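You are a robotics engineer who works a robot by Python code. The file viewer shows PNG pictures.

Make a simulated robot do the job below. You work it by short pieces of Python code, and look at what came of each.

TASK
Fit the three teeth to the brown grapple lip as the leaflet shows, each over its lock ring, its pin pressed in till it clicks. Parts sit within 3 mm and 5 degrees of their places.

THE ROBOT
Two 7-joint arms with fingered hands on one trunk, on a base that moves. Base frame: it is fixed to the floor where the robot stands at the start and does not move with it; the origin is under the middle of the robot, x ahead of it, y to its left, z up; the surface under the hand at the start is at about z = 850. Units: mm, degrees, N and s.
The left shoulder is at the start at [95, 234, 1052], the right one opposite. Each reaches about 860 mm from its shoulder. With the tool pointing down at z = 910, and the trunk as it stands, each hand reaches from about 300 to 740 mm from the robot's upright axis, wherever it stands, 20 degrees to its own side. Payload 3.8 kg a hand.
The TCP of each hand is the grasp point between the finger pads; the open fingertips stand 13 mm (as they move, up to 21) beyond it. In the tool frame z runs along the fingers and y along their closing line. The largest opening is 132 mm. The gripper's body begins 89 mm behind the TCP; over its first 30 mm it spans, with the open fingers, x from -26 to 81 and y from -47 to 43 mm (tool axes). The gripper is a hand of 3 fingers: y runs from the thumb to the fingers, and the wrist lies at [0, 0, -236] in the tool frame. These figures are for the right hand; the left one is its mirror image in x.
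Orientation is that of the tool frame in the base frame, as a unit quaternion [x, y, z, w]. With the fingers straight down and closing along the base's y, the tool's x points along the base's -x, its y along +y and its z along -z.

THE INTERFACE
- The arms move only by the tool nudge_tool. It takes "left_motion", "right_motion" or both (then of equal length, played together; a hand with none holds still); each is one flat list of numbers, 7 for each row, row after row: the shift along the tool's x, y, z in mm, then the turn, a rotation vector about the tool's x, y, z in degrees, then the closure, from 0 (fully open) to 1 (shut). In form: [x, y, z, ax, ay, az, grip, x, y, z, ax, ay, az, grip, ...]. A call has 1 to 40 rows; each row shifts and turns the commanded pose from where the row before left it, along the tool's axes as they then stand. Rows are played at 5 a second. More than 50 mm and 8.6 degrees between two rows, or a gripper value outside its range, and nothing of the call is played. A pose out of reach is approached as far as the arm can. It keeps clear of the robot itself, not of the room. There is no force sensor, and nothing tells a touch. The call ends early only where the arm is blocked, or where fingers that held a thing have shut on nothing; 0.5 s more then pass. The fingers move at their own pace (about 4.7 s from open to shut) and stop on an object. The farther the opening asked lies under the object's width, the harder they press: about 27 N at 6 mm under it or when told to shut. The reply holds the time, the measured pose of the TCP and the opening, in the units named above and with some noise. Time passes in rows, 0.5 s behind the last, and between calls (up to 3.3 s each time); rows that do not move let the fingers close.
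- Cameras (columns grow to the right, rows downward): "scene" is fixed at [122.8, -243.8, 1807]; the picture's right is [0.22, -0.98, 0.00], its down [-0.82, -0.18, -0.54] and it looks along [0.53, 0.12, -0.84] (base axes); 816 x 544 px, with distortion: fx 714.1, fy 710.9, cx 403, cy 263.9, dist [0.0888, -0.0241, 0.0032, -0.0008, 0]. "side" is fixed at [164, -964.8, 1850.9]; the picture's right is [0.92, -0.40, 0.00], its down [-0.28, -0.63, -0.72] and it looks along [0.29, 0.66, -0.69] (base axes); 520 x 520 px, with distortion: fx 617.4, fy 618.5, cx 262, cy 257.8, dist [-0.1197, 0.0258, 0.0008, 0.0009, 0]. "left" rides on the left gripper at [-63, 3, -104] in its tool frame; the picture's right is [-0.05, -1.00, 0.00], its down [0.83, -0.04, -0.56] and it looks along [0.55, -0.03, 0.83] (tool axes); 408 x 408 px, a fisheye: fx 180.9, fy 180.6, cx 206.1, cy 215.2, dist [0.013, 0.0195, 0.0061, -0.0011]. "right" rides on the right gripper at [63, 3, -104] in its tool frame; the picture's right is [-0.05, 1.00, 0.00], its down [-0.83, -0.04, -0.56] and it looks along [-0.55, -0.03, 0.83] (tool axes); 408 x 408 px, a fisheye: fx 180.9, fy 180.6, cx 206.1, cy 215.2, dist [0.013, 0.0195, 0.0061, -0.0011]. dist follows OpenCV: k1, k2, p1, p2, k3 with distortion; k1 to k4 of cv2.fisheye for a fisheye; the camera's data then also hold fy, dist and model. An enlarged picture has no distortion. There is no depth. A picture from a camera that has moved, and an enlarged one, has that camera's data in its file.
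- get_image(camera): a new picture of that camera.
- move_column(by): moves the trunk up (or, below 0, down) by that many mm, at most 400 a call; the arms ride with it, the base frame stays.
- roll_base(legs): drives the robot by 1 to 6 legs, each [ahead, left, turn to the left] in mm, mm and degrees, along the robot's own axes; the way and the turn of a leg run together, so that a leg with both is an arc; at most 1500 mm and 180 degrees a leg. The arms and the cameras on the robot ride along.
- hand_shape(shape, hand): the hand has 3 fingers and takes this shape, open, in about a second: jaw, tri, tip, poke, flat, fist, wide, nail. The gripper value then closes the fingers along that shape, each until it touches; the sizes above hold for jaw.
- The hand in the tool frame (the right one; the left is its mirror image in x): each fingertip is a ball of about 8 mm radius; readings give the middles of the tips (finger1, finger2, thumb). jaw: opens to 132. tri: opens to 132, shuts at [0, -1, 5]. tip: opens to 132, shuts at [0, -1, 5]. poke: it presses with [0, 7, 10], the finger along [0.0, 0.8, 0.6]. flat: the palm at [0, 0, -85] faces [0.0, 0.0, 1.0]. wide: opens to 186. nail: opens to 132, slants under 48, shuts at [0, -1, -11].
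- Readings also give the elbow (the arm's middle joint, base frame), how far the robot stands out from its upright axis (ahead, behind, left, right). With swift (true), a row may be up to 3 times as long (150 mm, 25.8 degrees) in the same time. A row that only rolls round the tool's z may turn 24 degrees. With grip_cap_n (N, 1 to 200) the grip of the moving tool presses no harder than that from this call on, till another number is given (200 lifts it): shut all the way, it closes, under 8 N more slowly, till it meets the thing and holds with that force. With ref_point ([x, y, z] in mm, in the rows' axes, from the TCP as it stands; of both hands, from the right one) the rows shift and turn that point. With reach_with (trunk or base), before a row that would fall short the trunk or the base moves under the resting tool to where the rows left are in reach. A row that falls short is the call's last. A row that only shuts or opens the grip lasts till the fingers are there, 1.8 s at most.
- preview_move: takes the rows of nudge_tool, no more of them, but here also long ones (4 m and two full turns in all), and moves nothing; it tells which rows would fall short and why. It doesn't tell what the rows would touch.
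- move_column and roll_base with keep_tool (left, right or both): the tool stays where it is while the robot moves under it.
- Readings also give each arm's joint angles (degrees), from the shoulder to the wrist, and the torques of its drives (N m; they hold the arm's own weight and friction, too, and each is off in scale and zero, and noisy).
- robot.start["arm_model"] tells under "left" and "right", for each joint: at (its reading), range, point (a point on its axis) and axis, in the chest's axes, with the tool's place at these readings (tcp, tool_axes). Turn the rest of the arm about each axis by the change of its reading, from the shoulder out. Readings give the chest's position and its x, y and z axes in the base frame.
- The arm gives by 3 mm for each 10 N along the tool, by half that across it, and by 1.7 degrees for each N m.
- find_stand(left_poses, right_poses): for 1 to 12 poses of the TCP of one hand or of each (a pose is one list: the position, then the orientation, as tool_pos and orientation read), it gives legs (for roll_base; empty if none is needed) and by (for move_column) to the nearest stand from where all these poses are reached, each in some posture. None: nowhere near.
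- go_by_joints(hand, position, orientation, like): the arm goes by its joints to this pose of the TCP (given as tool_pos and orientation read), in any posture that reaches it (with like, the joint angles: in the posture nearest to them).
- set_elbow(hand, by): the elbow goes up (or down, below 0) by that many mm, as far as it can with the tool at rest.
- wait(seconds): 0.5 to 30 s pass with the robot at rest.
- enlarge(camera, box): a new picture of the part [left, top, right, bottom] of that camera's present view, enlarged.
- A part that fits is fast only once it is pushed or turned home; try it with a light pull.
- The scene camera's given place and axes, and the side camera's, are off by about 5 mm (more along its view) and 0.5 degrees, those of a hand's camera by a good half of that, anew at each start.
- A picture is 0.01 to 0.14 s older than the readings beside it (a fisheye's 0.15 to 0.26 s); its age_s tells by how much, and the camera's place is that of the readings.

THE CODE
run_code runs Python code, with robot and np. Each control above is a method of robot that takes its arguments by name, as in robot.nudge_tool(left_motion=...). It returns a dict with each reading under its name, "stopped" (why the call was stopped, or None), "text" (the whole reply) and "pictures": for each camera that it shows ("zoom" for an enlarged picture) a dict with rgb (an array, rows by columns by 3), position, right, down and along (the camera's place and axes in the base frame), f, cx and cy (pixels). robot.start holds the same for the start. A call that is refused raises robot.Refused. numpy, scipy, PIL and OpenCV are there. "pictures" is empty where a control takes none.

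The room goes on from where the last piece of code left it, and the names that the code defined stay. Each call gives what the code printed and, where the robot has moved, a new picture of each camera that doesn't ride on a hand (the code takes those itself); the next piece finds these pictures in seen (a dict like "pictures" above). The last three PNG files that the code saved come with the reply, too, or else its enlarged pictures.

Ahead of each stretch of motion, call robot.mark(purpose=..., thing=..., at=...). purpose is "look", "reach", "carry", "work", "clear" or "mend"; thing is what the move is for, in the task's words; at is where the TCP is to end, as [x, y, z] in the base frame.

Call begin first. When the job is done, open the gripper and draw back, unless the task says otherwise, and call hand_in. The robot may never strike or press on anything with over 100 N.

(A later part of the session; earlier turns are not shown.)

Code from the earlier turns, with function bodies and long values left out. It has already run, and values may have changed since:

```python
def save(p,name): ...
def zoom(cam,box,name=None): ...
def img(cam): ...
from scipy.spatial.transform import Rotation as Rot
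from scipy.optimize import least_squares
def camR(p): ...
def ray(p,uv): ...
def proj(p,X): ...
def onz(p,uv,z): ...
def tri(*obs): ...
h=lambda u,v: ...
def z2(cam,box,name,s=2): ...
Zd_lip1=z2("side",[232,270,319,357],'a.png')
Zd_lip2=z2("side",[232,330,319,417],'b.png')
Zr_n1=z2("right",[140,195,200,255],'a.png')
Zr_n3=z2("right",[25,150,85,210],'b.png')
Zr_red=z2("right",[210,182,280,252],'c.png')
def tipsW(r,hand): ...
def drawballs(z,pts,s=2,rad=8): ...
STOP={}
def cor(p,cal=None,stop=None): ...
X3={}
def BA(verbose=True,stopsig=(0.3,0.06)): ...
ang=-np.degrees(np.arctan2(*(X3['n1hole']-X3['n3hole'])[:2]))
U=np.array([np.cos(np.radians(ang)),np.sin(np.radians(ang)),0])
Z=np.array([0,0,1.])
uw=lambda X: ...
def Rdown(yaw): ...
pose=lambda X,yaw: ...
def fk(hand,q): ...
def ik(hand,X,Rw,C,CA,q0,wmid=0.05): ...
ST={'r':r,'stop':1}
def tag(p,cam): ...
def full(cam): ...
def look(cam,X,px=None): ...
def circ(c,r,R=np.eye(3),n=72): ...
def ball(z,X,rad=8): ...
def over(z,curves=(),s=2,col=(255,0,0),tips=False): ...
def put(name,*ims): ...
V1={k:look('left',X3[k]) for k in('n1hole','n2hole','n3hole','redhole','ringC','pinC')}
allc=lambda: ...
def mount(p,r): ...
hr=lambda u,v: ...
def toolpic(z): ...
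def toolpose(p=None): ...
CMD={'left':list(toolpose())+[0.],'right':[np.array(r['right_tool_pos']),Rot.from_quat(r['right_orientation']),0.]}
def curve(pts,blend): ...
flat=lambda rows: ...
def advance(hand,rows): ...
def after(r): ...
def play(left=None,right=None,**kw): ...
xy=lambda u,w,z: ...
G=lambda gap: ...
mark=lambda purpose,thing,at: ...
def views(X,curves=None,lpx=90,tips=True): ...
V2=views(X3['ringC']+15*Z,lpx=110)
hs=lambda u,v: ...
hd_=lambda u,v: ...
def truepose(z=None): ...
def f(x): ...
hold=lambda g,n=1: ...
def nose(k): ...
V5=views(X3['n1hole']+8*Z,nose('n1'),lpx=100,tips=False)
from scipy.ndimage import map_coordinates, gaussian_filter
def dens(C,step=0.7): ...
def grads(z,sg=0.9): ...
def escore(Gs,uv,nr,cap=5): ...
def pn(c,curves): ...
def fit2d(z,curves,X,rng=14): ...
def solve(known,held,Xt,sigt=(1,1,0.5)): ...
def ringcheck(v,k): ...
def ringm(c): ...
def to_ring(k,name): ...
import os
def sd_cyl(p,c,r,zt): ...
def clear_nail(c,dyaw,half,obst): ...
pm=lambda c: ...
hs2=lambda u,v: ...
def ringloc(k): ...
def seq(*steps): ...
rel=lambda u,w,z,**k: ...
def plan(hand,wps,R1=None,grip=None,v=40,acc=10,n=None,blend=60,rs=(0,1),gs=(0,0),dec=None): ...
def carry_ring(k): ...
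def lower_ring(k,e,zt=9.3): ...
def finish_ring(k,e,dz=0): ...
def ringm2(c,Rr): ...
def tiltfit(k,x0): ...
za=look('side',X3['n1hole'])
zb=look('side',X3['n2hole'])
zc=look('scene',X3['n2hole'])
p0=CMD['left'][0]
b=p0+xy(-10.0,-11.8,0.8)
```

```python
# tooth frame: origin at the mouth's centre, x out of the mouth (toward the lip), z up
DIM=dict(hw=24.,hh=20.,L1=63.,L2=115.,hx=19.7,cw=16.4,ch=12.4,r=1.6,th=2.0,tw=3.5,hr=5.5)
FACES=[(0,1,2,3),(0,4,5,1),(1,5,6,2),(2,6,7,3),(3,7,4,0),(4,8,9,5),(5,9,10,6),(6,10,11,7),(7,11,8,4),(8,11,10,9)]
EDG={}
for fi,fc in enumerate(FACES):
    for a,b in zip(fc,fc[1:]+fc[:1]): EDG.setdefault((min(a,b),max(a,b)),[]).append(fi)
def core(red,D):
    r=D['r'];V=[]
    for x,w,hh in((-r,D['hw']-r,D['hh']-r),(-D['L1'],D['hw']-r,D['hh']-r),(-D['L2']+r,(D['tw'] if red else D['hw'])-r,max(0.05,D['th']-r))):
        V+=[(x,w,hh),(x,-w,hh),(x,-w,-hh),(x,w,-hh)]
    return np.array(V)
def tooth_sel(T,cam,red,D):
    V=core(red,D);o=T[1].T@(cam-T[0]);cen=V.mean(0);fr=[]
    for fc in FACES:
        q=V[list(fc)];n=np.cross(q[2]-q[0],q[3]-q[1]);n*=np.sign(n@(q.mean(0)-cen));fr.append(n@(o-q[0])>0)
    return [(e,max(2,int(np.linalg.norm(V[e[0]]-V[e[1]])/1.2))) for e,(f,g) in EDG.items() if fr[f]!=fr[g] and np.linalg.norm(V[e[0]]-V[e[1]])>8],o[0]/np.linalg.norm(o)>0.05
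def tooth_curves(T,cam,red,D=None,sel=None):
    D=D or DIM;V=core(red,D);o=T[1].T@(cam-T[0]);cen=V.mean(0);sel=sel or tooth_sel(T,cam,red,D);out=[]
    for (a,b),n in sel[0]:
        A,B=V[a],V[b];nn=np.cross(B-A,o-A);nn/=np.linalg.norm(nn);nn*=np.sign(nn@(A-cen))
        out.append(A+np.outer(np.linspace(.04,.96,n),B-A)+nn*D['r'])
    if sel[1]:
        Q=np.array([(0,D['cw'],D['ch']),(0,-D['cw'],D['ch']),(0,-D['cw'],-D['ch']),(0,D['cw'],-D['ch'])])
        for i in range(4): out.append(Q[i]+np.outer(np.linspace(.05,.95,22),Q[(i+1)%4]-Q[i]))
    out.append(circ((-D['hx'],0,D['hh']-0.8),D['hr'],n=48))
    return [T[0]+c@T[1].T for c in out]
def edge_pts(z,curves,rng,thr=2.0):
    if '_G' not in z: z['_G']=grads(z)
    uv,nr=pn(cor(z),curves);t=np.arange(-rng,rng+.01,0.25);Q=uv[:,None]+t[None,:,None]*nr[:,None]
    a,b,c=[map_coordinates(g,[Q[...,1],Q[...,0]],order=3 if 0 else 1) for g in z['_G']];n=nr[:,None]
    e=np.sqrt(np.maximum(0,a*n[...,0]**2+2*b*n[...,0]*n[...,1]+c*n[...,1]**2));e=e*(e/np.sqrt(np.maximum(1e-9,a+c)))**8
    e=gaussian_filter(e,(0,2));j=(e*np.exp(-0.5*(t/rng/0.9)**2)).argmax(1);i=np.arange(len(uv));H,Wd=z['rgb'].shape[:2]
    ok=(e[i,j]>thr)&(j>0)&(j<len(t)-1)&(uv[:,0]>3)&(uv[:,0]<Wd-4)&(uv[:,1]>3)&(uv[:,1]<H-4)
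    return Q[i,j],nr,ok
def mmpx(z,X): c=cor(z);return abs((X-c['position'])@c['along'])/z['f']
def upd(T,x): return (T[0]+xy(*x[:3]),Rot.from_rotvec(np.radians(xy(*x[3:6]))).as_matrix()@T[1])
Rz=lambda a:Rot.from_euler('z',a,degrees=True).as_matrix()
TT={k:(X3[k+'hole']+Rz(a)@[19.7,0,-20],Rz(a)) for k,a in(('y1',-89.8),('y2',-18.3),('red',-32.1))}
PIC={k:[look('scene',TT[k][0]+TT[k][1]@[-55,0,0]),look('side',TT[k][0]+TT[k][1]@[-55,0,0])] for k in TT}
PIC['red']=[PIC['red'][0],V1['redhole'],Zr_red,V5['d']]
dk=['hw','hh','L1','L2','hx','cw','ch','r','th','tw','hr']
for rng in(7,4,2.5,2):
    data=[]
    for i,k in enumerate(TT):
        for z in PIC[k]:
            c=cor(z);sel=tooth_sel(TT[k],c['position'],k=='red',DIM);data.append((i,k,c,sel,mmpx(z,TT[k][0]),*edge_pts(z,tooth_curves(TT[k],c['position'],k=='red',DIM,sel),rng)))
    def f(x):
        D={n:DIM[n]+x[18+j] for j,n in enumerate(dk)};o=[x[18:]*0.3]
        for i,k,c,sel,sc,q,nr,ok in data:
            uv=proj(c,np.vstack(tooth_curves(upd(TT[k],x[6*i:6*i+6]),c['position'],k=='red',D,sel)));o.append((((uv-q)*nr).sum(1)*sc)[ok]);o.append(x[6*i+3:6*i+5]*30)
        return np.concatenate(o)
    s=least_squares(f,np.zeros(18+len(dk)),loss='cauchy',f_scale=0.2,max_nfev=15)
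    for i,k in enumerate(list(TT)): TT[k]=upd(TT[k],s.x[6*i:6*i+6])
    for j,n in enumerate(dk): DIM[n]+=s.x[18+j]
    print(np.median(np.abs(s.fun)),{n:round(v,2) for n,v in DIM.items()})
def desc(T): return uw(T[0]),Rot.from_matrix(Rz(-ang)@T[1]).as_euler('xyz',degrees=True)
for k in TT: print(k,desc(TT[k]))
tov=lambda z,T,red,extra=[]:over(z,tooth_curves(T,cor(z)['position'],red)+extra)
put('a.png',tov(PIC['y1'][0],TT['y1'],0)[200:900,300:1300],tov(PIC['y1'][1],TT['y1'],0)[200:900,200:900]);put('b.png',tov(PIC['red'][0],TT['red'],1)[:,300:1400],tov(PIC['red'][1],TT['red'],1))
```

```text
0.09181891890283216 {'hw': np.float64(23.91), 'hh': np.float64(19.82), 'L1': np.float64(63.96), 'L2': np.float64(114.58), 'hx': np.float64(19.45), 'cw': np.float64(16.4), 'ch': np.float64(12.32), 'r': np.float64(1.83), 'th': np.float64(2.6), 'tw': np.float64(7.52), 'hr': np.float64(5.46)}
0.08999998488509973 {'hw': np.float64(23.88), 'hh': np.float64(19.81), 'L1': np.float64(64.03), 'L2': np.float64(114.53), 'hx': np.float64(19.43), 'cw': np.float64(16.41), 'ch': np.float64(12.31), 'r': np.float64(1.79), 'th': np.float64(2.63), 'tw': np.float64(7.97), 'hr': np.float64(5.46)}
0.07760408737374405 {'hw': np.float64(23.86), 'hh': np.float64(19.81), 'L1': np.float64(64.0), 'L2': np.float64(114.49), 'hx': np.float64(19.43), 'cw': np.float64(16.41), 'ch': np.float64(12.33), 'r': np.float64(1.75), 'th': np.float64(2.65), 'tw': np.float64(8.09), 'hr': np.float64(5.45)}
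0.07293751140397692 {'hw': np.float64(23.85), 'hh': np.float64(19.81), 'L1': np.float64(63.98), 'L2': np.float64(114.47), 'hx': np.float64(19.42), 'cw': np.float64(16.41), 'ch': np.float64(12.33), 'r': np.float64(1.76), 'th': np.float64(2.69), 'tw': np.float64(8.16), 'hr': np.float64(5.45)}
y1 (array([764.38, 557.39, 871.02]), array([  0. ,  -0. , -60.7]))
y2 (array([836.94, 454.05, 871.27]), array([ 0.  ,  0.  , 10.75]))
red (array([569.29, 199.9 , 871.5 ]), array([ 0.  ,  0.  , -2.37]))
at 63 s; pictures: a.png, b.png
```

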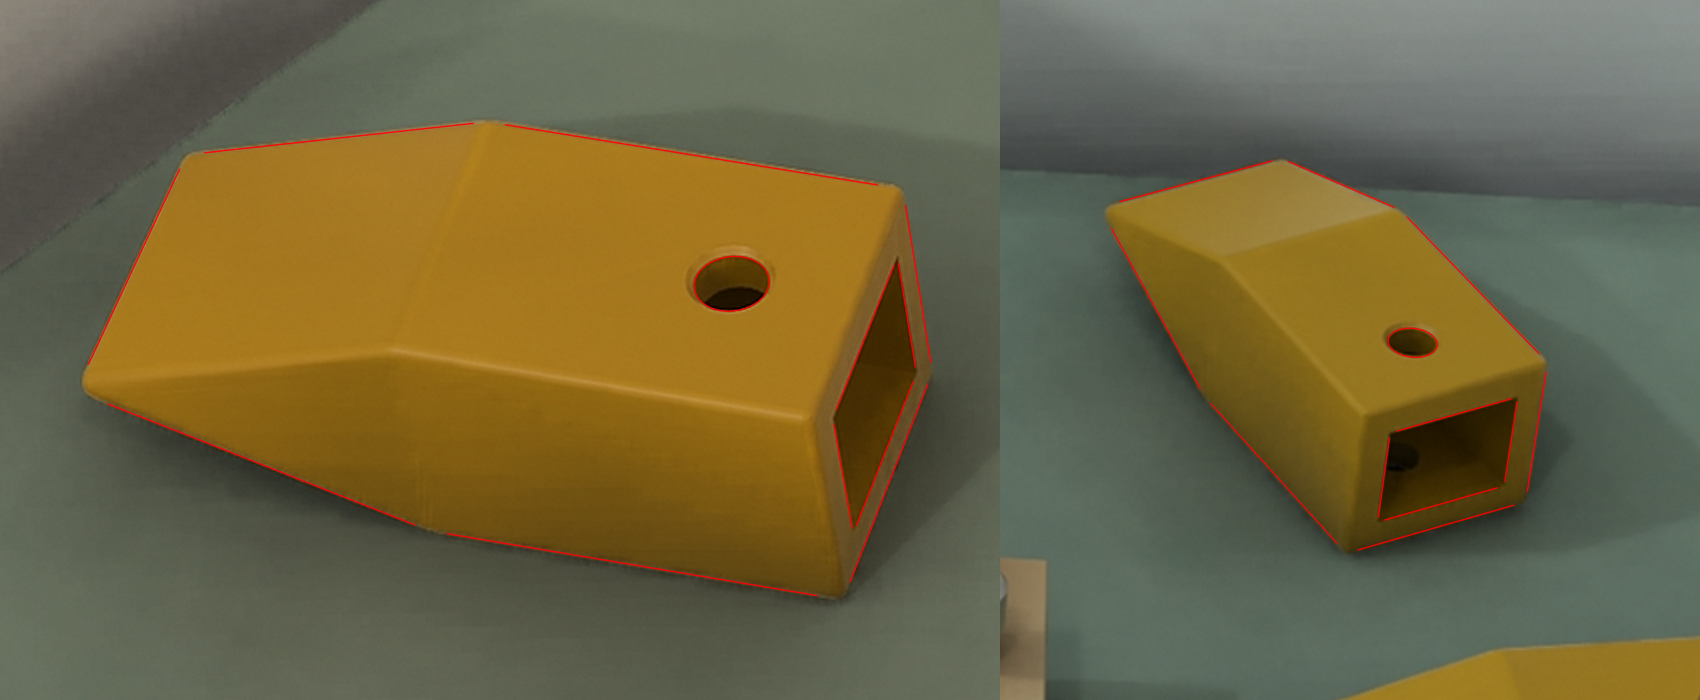

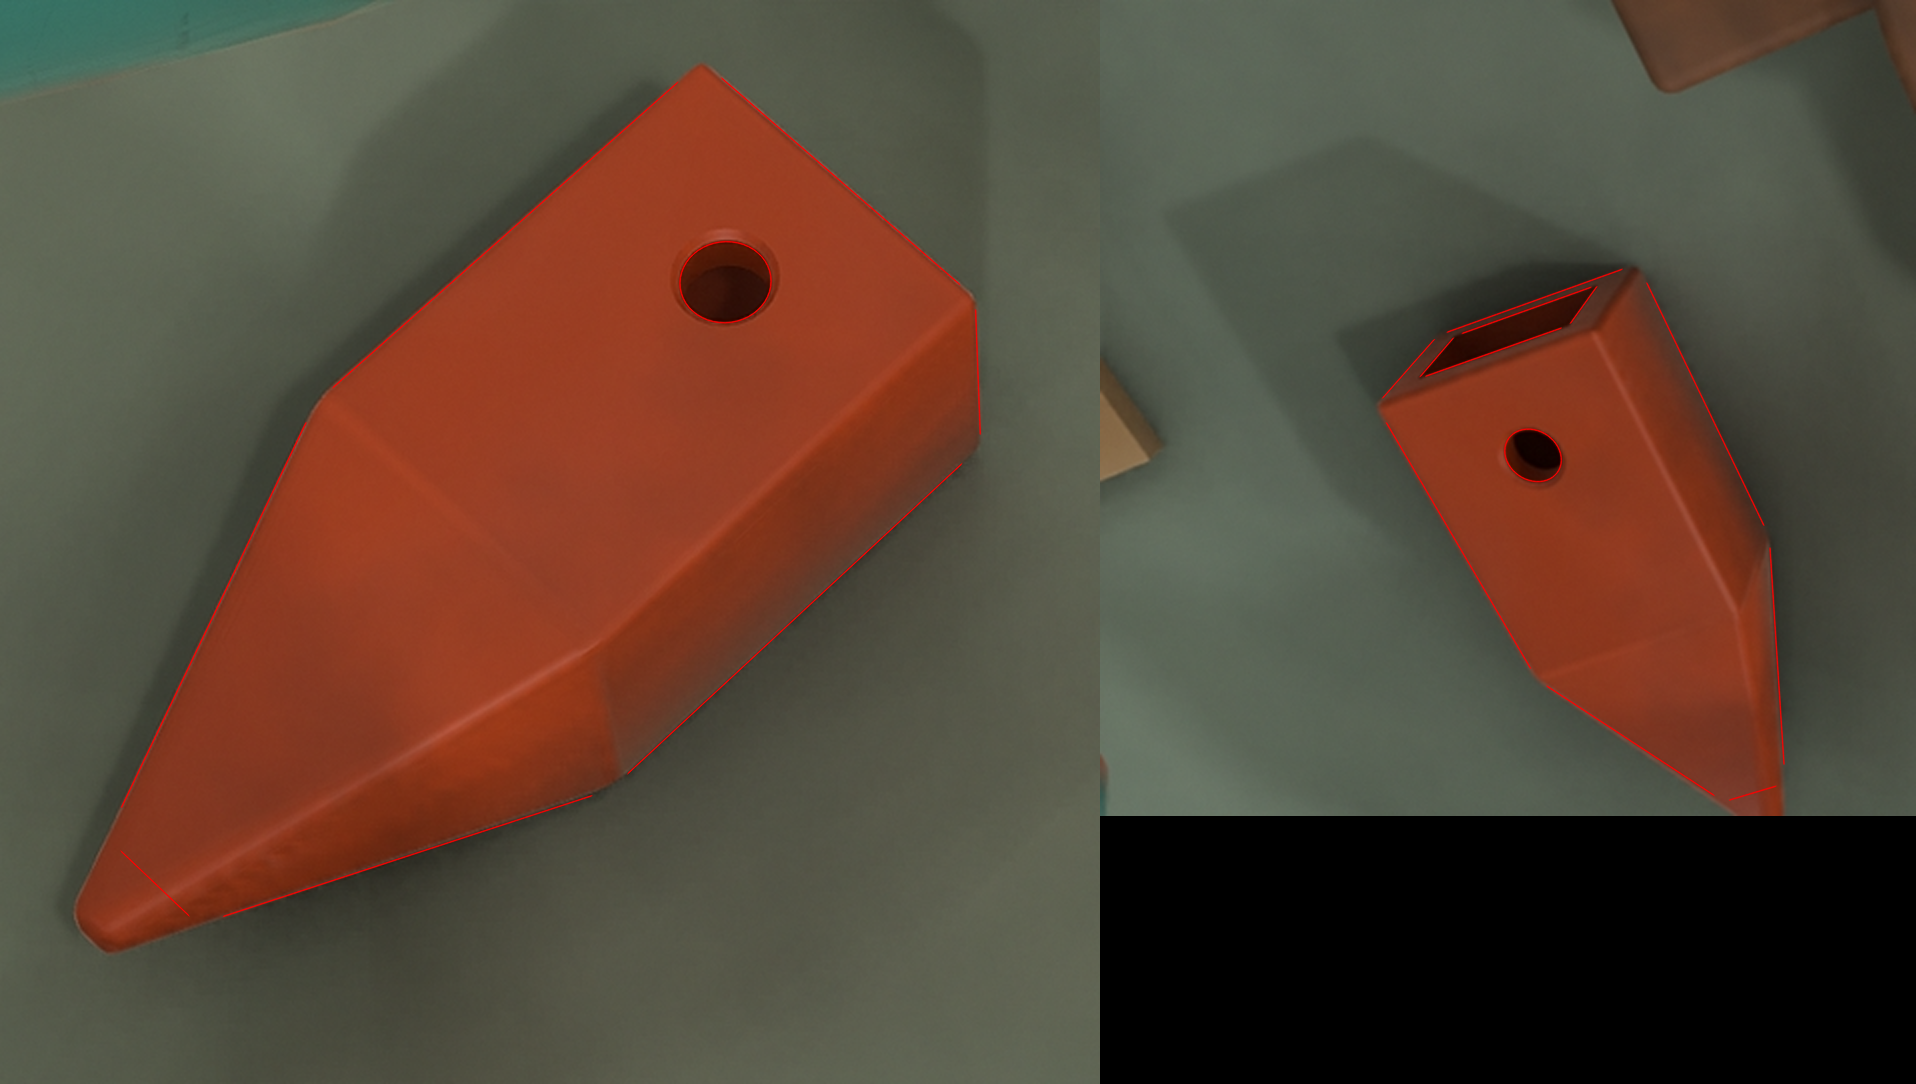

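```python
DR=dict(DIM,L2=125.5,tw=4.3,th=2.7)
def tooth_cv(T,z,red,sel=None): return tooth_curves(T,cor(z)['position'],red,DR if red else DIM,sel)
for rng in(5,3,2):
    data=[]
    for z in PIC['red']:
        c=cor(z);sel=tooth_sel(TT['red'],c['position'],1,DR);data.append((c,sel,mmpx(z,TT['red'][0]),*edge_pts(z,tooth_cv(TT['red'],z,1,sel),rng)))
    def f(x):
        D=dict(DR,L2=DR['L2']+x[6],tw=DR['tw']+x[7],th=DR['th']+x[8]);o=[x[6:]*.3,x[3:5]*30]
        for c,sel,sc,q,nr,ok in data: o.append((((proj(c,np.vstack(tooth_curves(upd(TT['red'],x),c['position'],1,D,sel)))-q)*nr).sum(1)*sc)[ok])
        return np.concatenate(o)
    s=least_squares(f,np.zeros(9),loss='cauchy',f_scale=.2,max_nfev=15);TT['red']=upd(TT['red'],s.x)
    for j,n in enumerate(('L2','tw','th')):DR[n]+=s.x[6+j]
print(DR['L2'],DR['tw'],DR['th'],desc(TT['red']))
# nose frame: origin on the axis below the recess's centre
ND=dict(w=16.,h=12.,xb=19.7,x1=-15.9,x2=-25.9,w2=13.,h2=9.,rr=11.4)
def nose_V(D):
    V=[]
    for x,w,hh in((D['xb'],D['w'],D['h']),(D['x1'],D['w'],D['h']),(D['x2'],D['w2'],D['h2'])): V+=[(x,w,hh),(x,-w,hh),(x,-w,-hh),(x,w,-hh)]
    return np.array(V)
def nose_sel(T,cam):
    V=nose_V(ND);o=T[1].T@(cam-T[0]);cen=V.mean(0);fr=[]
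    for fc in FACES:
        q=V[list(fc)];n=np.cross(q[2]-q[0],q[3]-q[1]);n*=np.sign(n@(q.mean(0)-cen));fr.append(n@(o-q[0])>0)
    return [(e,int(np.linalg.norm(V[e[0]]-V[e[1]])/1.0)) for e,(f,g) in EDG.items() if (fr[f] or fr[g]) and e[1]>3 and not(e[0]>3 and e[1]<8)]
def nose_curves(T,sel,D=None):
    D=D or ND;V=nose_V(D);out=[V[a]+np.outer(np.linspace(.06,.94,n),V[b]-V[a]) for (a,b),n in sel]
    return [T[0]+c@T[1].T for c in out]
NT={k:(X3[k+'hole']-12*Z,Rz(ang)) for k in('n1','n2','n3')}
NP={'n1':[V1['sn'],Zd_lip1,Zr_n1,V1['n1hole'],za],'n2':[V2['sn'],zb,zc,V1['n2hole']],'n3':[V2['sn'],Zd_lip2,Zr_n3,V1['n3hole']]}
nk=['w','h','x1','w2','h2']
for rng in(4,2.5,2):
    data=[]
    for i,k in enumerate(NT):
        for z in NP[k]:
            c=cor(z);sel=nose_sel(NT[k],c['position']);data.append((i,k,c,sel,mmpx(z,NT[k][0]),*edge_pts(z,nose_curves(NT[k],sel),rng,1.0)))
    def f(x):
        D=dict(ND,**{n:ND[n]+x[12+j] for j,n in enumerate(nk)});o=[x[9:]*0.3,x[9:12]*30]
        for i,k,c,sel,sc,q,nr,ok in data: o.append((((proj(c,np.vstack(nose_curves(upd(NT[k],np.r_[x[3*i:3*i+3],x[9:12]]),sel,D)))-q)*nr).sum(1)*sc)[ok])
        return np.concatenate(o)
    s=least_squares(f,np.zeros(12+len(nk)),loss='cauchy',f_scale=0.2,max_nfev=15)
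    for i,k in enumerate(list(NT)): NT[k]=upd(NT[k],np.r_[s.x[3*i:3*i+3],s.x[9:12]])
    for j,n in enumerate(nk): ND[n]+=s.x[12+j]
print(np.median(np.abs(s.fun)),{n:round(float(v),2) for n,v in ND.items()})
for k in NT: print(k,desc(NT[k]),uw(X3[k+'hole']))
print(uw(X3['n1BL']),uw(X3['n1BR']))
nov=lambda z,k:over(z,nose_curves(NT[k],nose_sel(NT[k],cor(z)['position'])))
put('a.png',nov(zb,'n2')[200:900,200:900],nov(zc,'n2')[200:900,450:1150],nov(Zr_n1,'n1')[100:800,150:700])
```

```text
125.35646316481979 2.997060964219328 2.665508160859996 (array([569.3 , 199.92, 871.46]), array([-0.  , -0.  , -2.36]))
0.05663077431068956 {'w': 16.01, 'h': 11.97, 'xb': 19.7, 'x1': -15.88, 'x2': -25.9, 'w2': 13.02, 'h2': 8.94, 'rr': 11.4}
n1 (array([550.08,  72.07, 926.72]), array([-0.01, -0.  , -0.  ])) [550.16  71.9  938.64]
n2 (array([550.1 , -37.64, 926.82]), array([-0.01, -0.  , -0.  ])) [550.13 -37.85 938.7 ]
n3 (array([ 550.09, -147.55,  927.11]), array([-0.01, -0.  , -0.  ])) [ 550.17 -147.65  938.75]
[570.05  88.15 938.78] [569.81  56.13 939.47]
at 63 s; pictures: a.png
```

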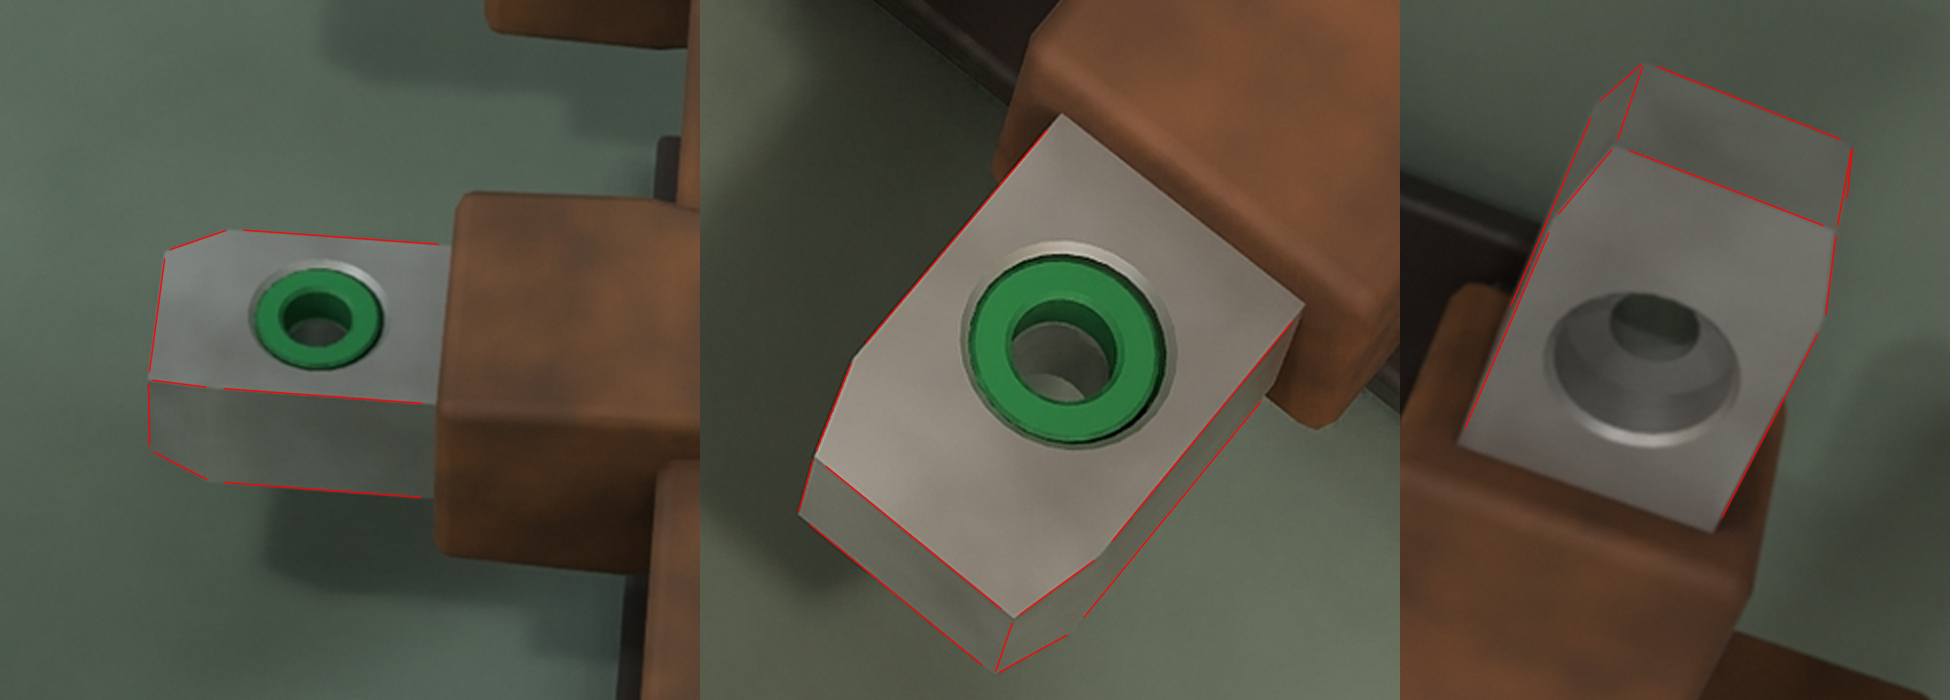

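```python
OFF=xy(0,-1.0,-1.5)
def tgrasp(k,gx):
    T=TT[k];yaw=np.degrees(np.arctan2(T[1][1,0],T[1][0,0]));return T[0]+T[1]@[-gx,0.5,8]-OFF,Rdown(yaw)
gp,gR=tgrasp('red',48)
mark("reach","red tooth",gp);p0=CMD['left'][0];tgt=gp+85*Z
rows=plan('left',[p0+xy(0,10,60),tgt+xy(0,-40,40),tgt],gR,0,v=40,acc=7,dec=4.5,gs=(0.12,0.12))
pv=robot.preview_move(left_motion=flat(rows))['text'];print(len(rows),pv[:40])
play(rows,grip_cap_n=200)
r=after(robot.hand_shape(shape='jaw',hand='left'))
r=play(plan('left',[gp+38*Z],None,G(68),v=8,acc=3,dec=1.5,n=10))
def toothviews(T,red,lpx=150,ls=-25):
    X=T[0]+T[1]@[-40,0,0];v={'l':look('left',T[0]+T[1]@[ls,0,15],lpx),'s':look('scene',X,110),'d':look('side',X)};return v
V25=toothviews(TT['red'],1);v=V25
put('a.png',over(v['l'],tooth_cv(TT['red'],v['l'],1),tips=True),over(full('left')))
put('b.png',over(v['s'],tooth_cv(TT['red'],v['s'],1),tips=True)[:,330:1300],over(v['d'],tooth_cv(TT['red'],v['d'],1),tips=True)[:,100:940])
put('c.png',over(look('side',X3['n3hole']),s=4)[740:1340,740:1340],over(look('scene',X3['n3hole']))[240:840,520:1120])
```

```text
18 every row is in reach
left fingertips at
stop 25 t 66.4 stopped None gap 131.8 tips [[-12.0, 73.9, 4.4], [11.7, 74.4, 4.2], [-0.3, -75.4, 3.9]]
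 cmd uw [521.36 203.39 965.96] read-cmd [-0.39 -2.09 -1.96] cam-cmd [-0.76 -2.36 -2.4 ] rot [-0.04 -0.22  0.3 ]
 q [81.1, 86.7, -53.1, 138.7, -80.1, 89.6, 4.6] tau [8.61, 6.35, 4.4, -0.57, -0.04, -0.16, -0.04] elbow [ 529.  499. 1196.]
stop 26 t 67.3 stopped None gap 131.8 tips [[-12.0, 73.9, 4.4], [11.7, 74.4, 4.2], [-0.3, -75.4, 3.9]]
 cmd uw [521.36 203.39 965.96] read-cmd [-0.33 -2.4  -1.86] cam-cmd [-0.74 -2.56 -2.21] rot [-0.03 -0.23  0.29]
 q [81.1, 86.7, -53.1, 138.7, -80.1, 89.7, 4.7] tau [9.01, 5.82, 4.35, -0.83, -0.06, -0.09, -0.04] elbow [ 529.  499. 1196.]
stop 27 t 69.7 stopped None gap 68.1 tips [[-11.1, 42.1, 5.6], [12.4, 41.2, 4.4], [0.2, -42.3, 3.5]]
 cmd uw [521.36 203.39 918.96] read-cmd [ 0.7  -1.37 -2.76] cam-cmd [ 0.64  0.02 -2.68] rot [ 0.14 -0.11  0.28]
 q [75.0, 84.7, -56.5, 139.3, -88.9, 85.9, 5.2] tau [8.39, 7.04, 4.22, 0.35, -0.13, -0.15, 0.02] elbow [ 530.  501. 1173.]
at 70 s; pictures: scene, side, a.png, b.png, c.png
```

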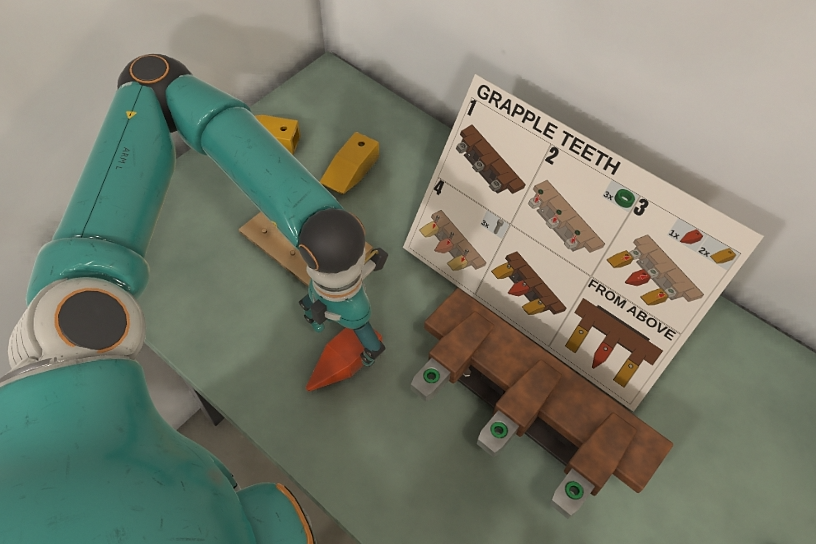

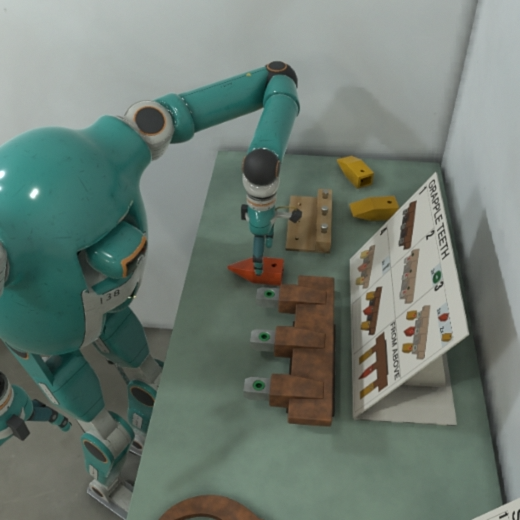

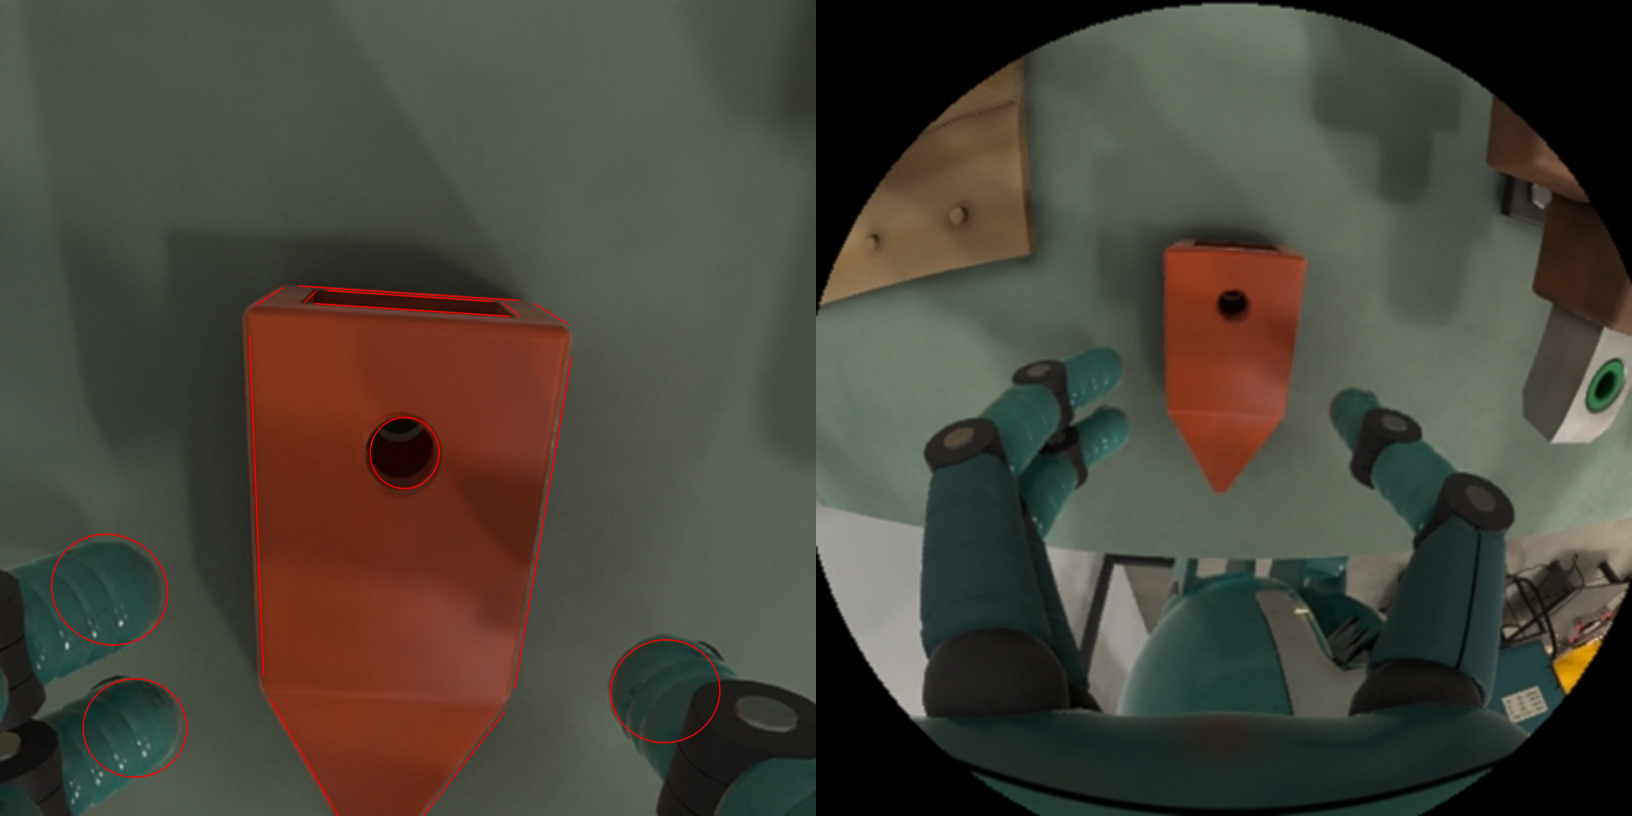

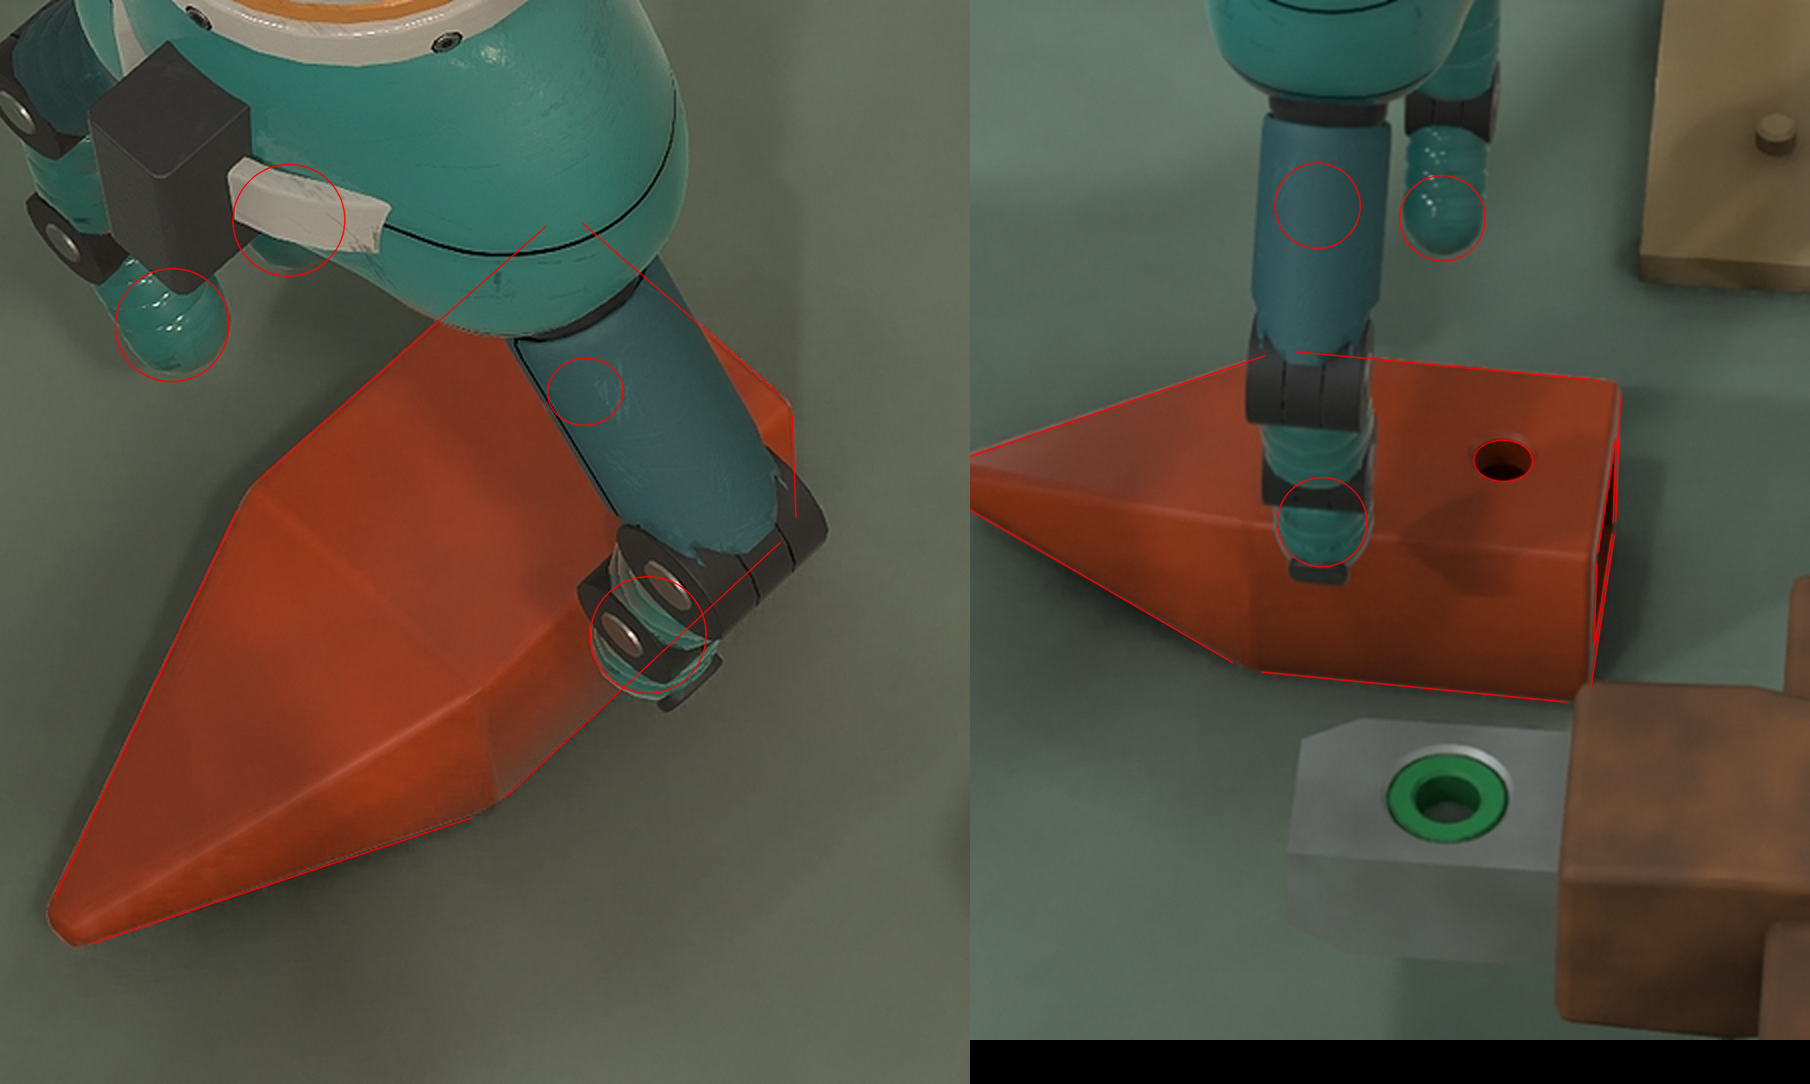

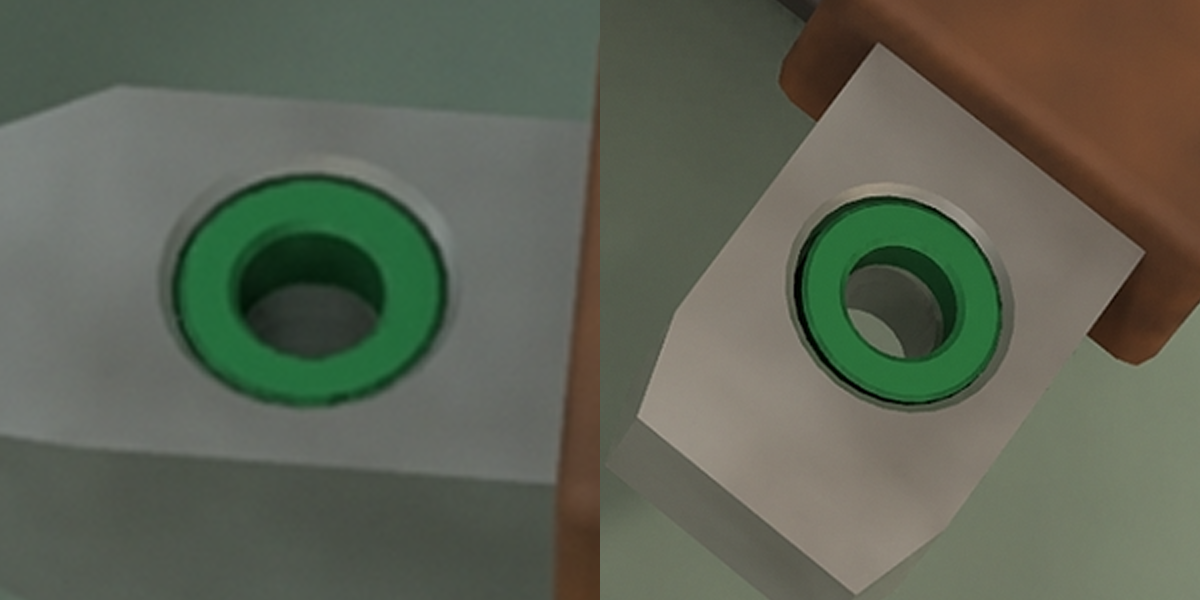

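```python
def toothfit(T,red,v,nk=None,rngs=(14,8,4,2.5,2),Th=None):
    key=('left',ST['stop']);st=np.zeros(6);STOP[key]=st.copy();zs=[v[n] for n in v]
    bias={}
    for z in zs:
        if nk and z['cam']!='left':
            c=cor(z);bias[id(z)]=fit2d(z,nose_curves(NT[nk],nose_sel(NT[nk],c['position'])),NT[nk][0],1)-proj(c,NT[nk][0])[0]
    for rng in rngs:
        data=[]
        for z in zs:
            c=cor(z);sel=tooth_sel(T,c['position'],red,DR if red else DIM);data.append((z,sel,None,mmpx(z,T[0]),*edge_pts(z,tooth_cv(T,z,red,sel),rng)))
            if nk and z['cam']=='left':
                cs=nose_curves(NT[nk],nose_sel(NT[nk],c['position']))+[circ(NT[nk][0]+12*Z,11.4,n=48)];q,nr,ok=edge_pts(z,cs,min(rng,9),1.0);Xn=np.vstack(cs)
                ok&=((Xn-T[0])@T[1][:,0])>1
                if rng>3: ok[-49:]=False
                data.append((z,None,Xn,mmpx(z,NT[nk][0]),q,nr,ok))
        def f(x):
            STOP[key]=st+x[6:];o=[(st+x[6:])/np.repeat([0.8,0.08],3)*0.15,x[:6]*0.01];T2=upd(T,x)
            for z,sel,Xn,sc,q,nr,ok in data:
                uv=proj(cor(z),Xn if sel is None else np.vstack(tooth_cv(T2,z,red,sel)));o.append((((uv-q)*nr).sum(1)*sc)[ok])
            return np.concatenate(o)
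        s=least_squares(f,np.zeros(12),loss='cauchy',f_scale=max(0.2,rng*0.05),max_nfev=12);T=upd(T,s.x);st=st+s.x[6:];STOP[key]=st.copy()
    p,R=truepose();Th=(R.inv().apply(T[0]-p),R.as_matrix().T@T[1])
    print('med',np.median(np.abs(s.fun)).round(3),'n',[int(d[-1].sum()) for d in data],'stop',st,'true-cmd',uw(p-CMD['left'][0]),'bias',list(bias.values()))
    print('tooth',*desc(T),'in tool',Th[0],Rot.from_matrix(Rdown(0).as_matrix()@Th[1]).as_euler('xyz',degrees=True))
    if nk: print('mouth - nose',uw(T[0]-NT[nk][0]))
    ex=lambda z:nose_curves(NT[nk],nose_sel(NT[nk],cor(z)['position'])) if nk else []
    o=lambda n:over(v[n],tooth_cv(T,v[n],red)+ex(v[n]))
    put('a.png',o('l'),o('d')[100:920]);put('b.png',o('s')[:,250:1400])
    return T,Th
def held(Th): p,R=truepose();return (p+R.apply(Th[0]),R.as_matrix()@Th[1])
r=play(seq(rel(0,-0.3,-40.5,v=10,acc=4,dec=2.5,grip=G(60)),lambda:hold(1)))
v=toothviews(TT['red'],1);T,TH=toothfit(TT['red'],1,v)
```

```text
stop 28 t 72.7 stopped None gap 41.8 tips [[-12.1, 30.2, 5.7], [12.3, 29.7, 5.3], [-1.1, -29.7, 3.9]]
 cmd uw [521.36 203.09 878.46] read-cmd [ 0.28 -1.76 -3.96] cam-cmd [ 0.78  0.1  -4.05] rot [ 0.07 -0.17 -0.25]
 q [70.1, 81.9, -59.7, 138.5, -96.8, 83.3, 5.4] tau [9.66, 6.72, 4.86, 0.44, -0.05, -0.22, -0.02] elbow [ 532.  499. 1151.]
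med 0.069 n [378, 180, 393] stop [ 0.92  0.4  -0.26  0.36 -0.04 -0.06] true-cmd [-0.02 -0.9  -3.24] bias []
tooth [569.21 200.1  871.37] [-0.08  0.04 -2.41] in tool [-47.93   0.11   3.69] [-0.08 -0.15  0.23]
at 73 s; pictures: scene, side, a.png, b.png
```

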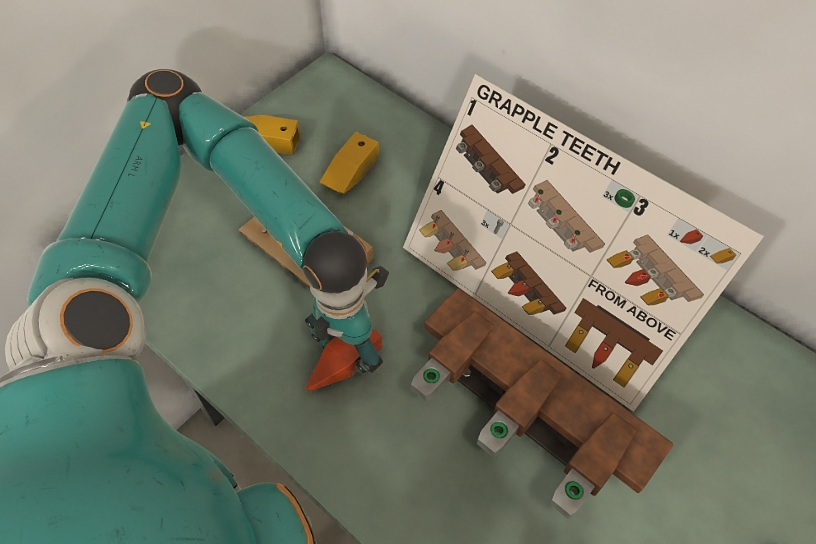

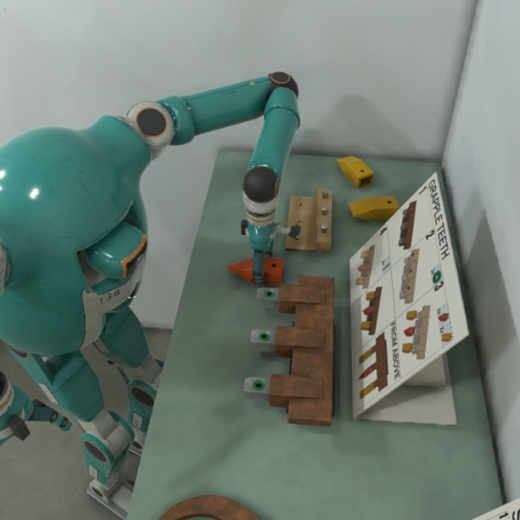

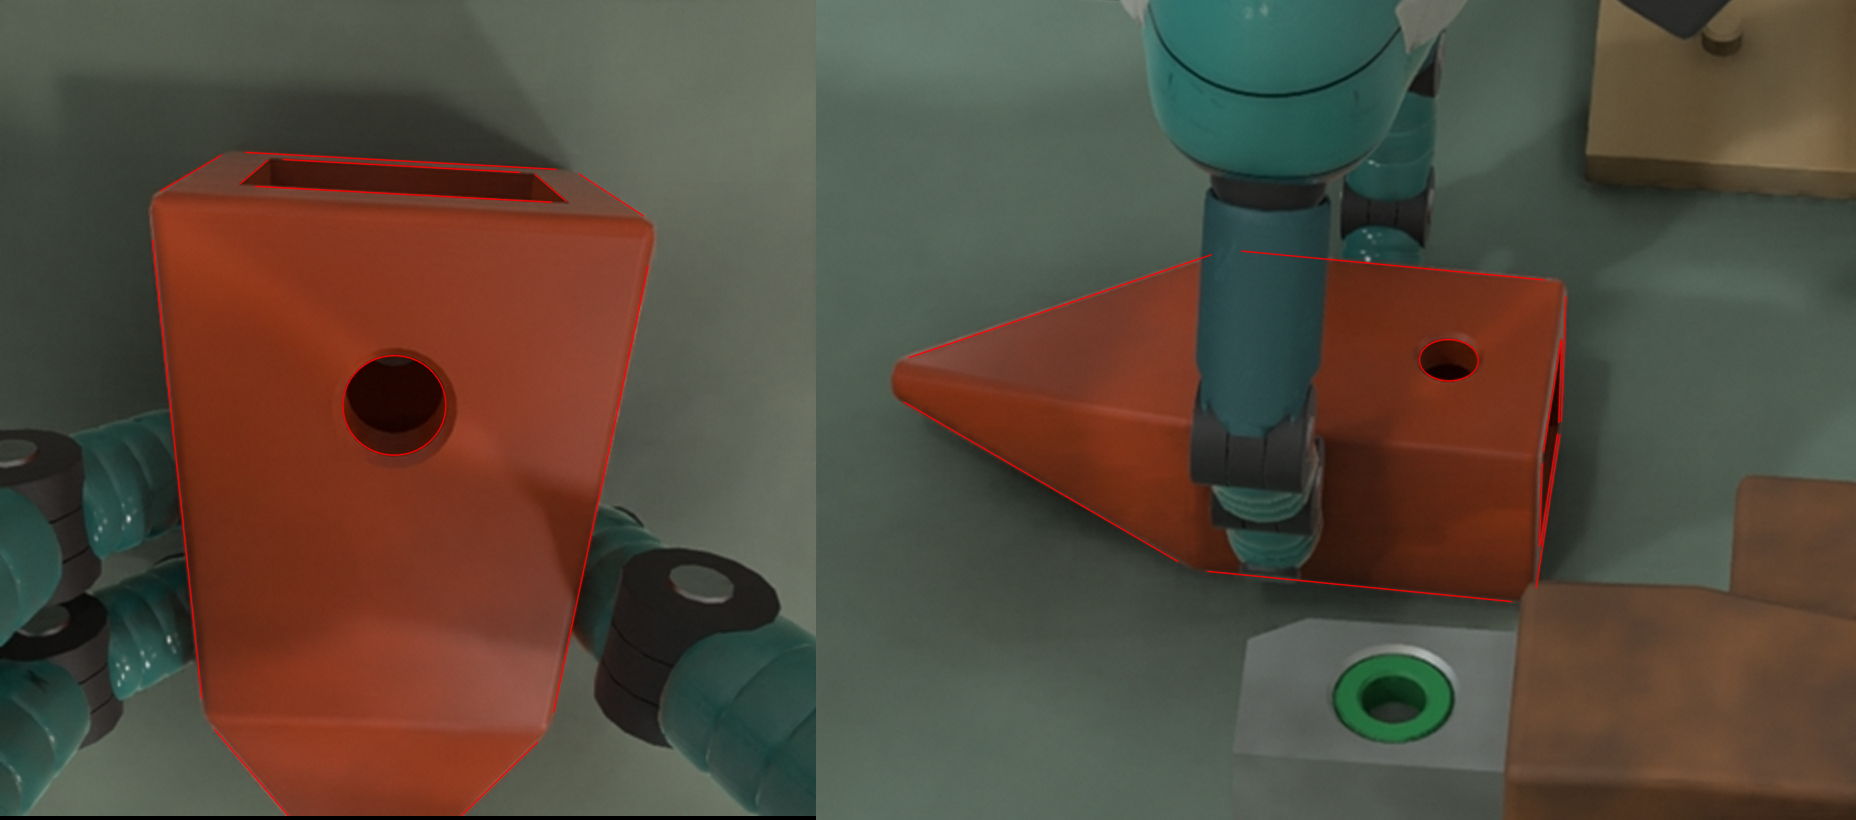

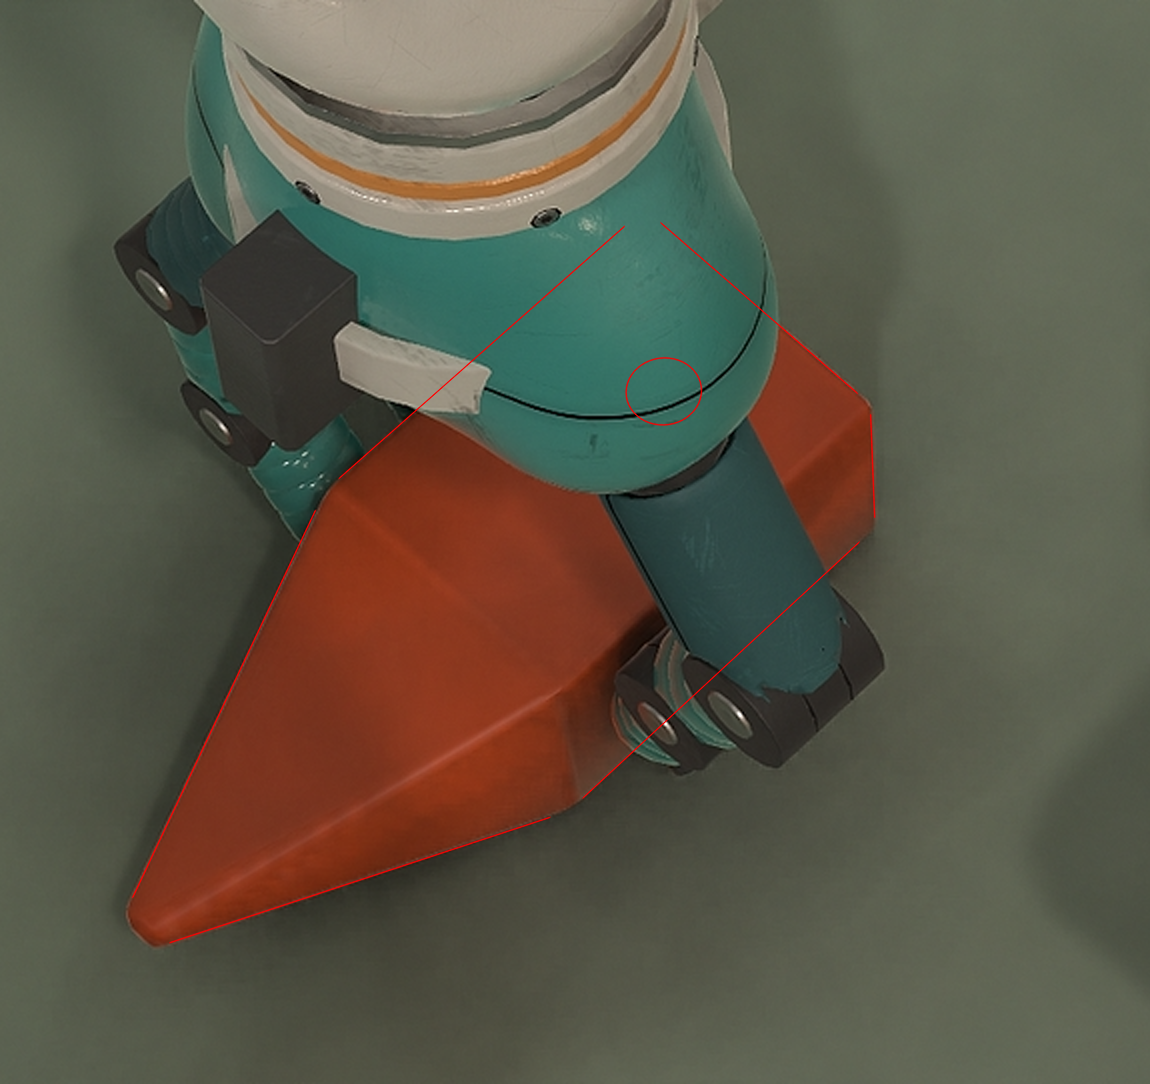

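```python
def pre(k,Th,du,off):
    R=Rot.from_matrix(NT[k][1]@Th[1].T);return NT[k][0]+du*U-R.apply(Th[0])-off,R
tgt,R1=pre('n2',TH,-26-14,xy(0,-0.8,-2.5))
mark("carry","red tooth",tgt+60*U);p0=CMD['left'][0]
rows=plan('left',[p0+25*Z,xy(447,125,922),tgt+xy(-15,20,1),tgt],R1,v=24,acc=4,dec=3,blend=40)
pv=robot.preview_move(left_motion=flat(rows))['text'];print(len(rows),pv)
sv=list(CMD['left'])
for x in rows: advance('left',[x]);print(uw(CMD['left'][0]).round(0),end=' ')
CMD['left']=sv
```

```text
19 every row is in reach
left fingertips at the last pose, as now bent (base frame): [[410.0, -238.0, 926.0], [389.0, -226.0, 926.0], [370.0, -283.0, 927.0]]
[521. 203. 881.] [521. 203. 888.] [519. 200. 897.] [510. 191. 904.] [498. 179. 909.] [483. 163. 913.] [467. 146. 917.] [455. 126. 921.] [449. 104. 924.] [447.  81. 926.] [447.  58. 928.] [447.  35. 930.] [447.  16. 931.] [448.  -1. 933.] [450. -14. 933.] [454. -25. 934.] [458. -31. 933.] [461. -35. 933.] [462. -37. 933.]
at 73 s; pictures: scene, side
```

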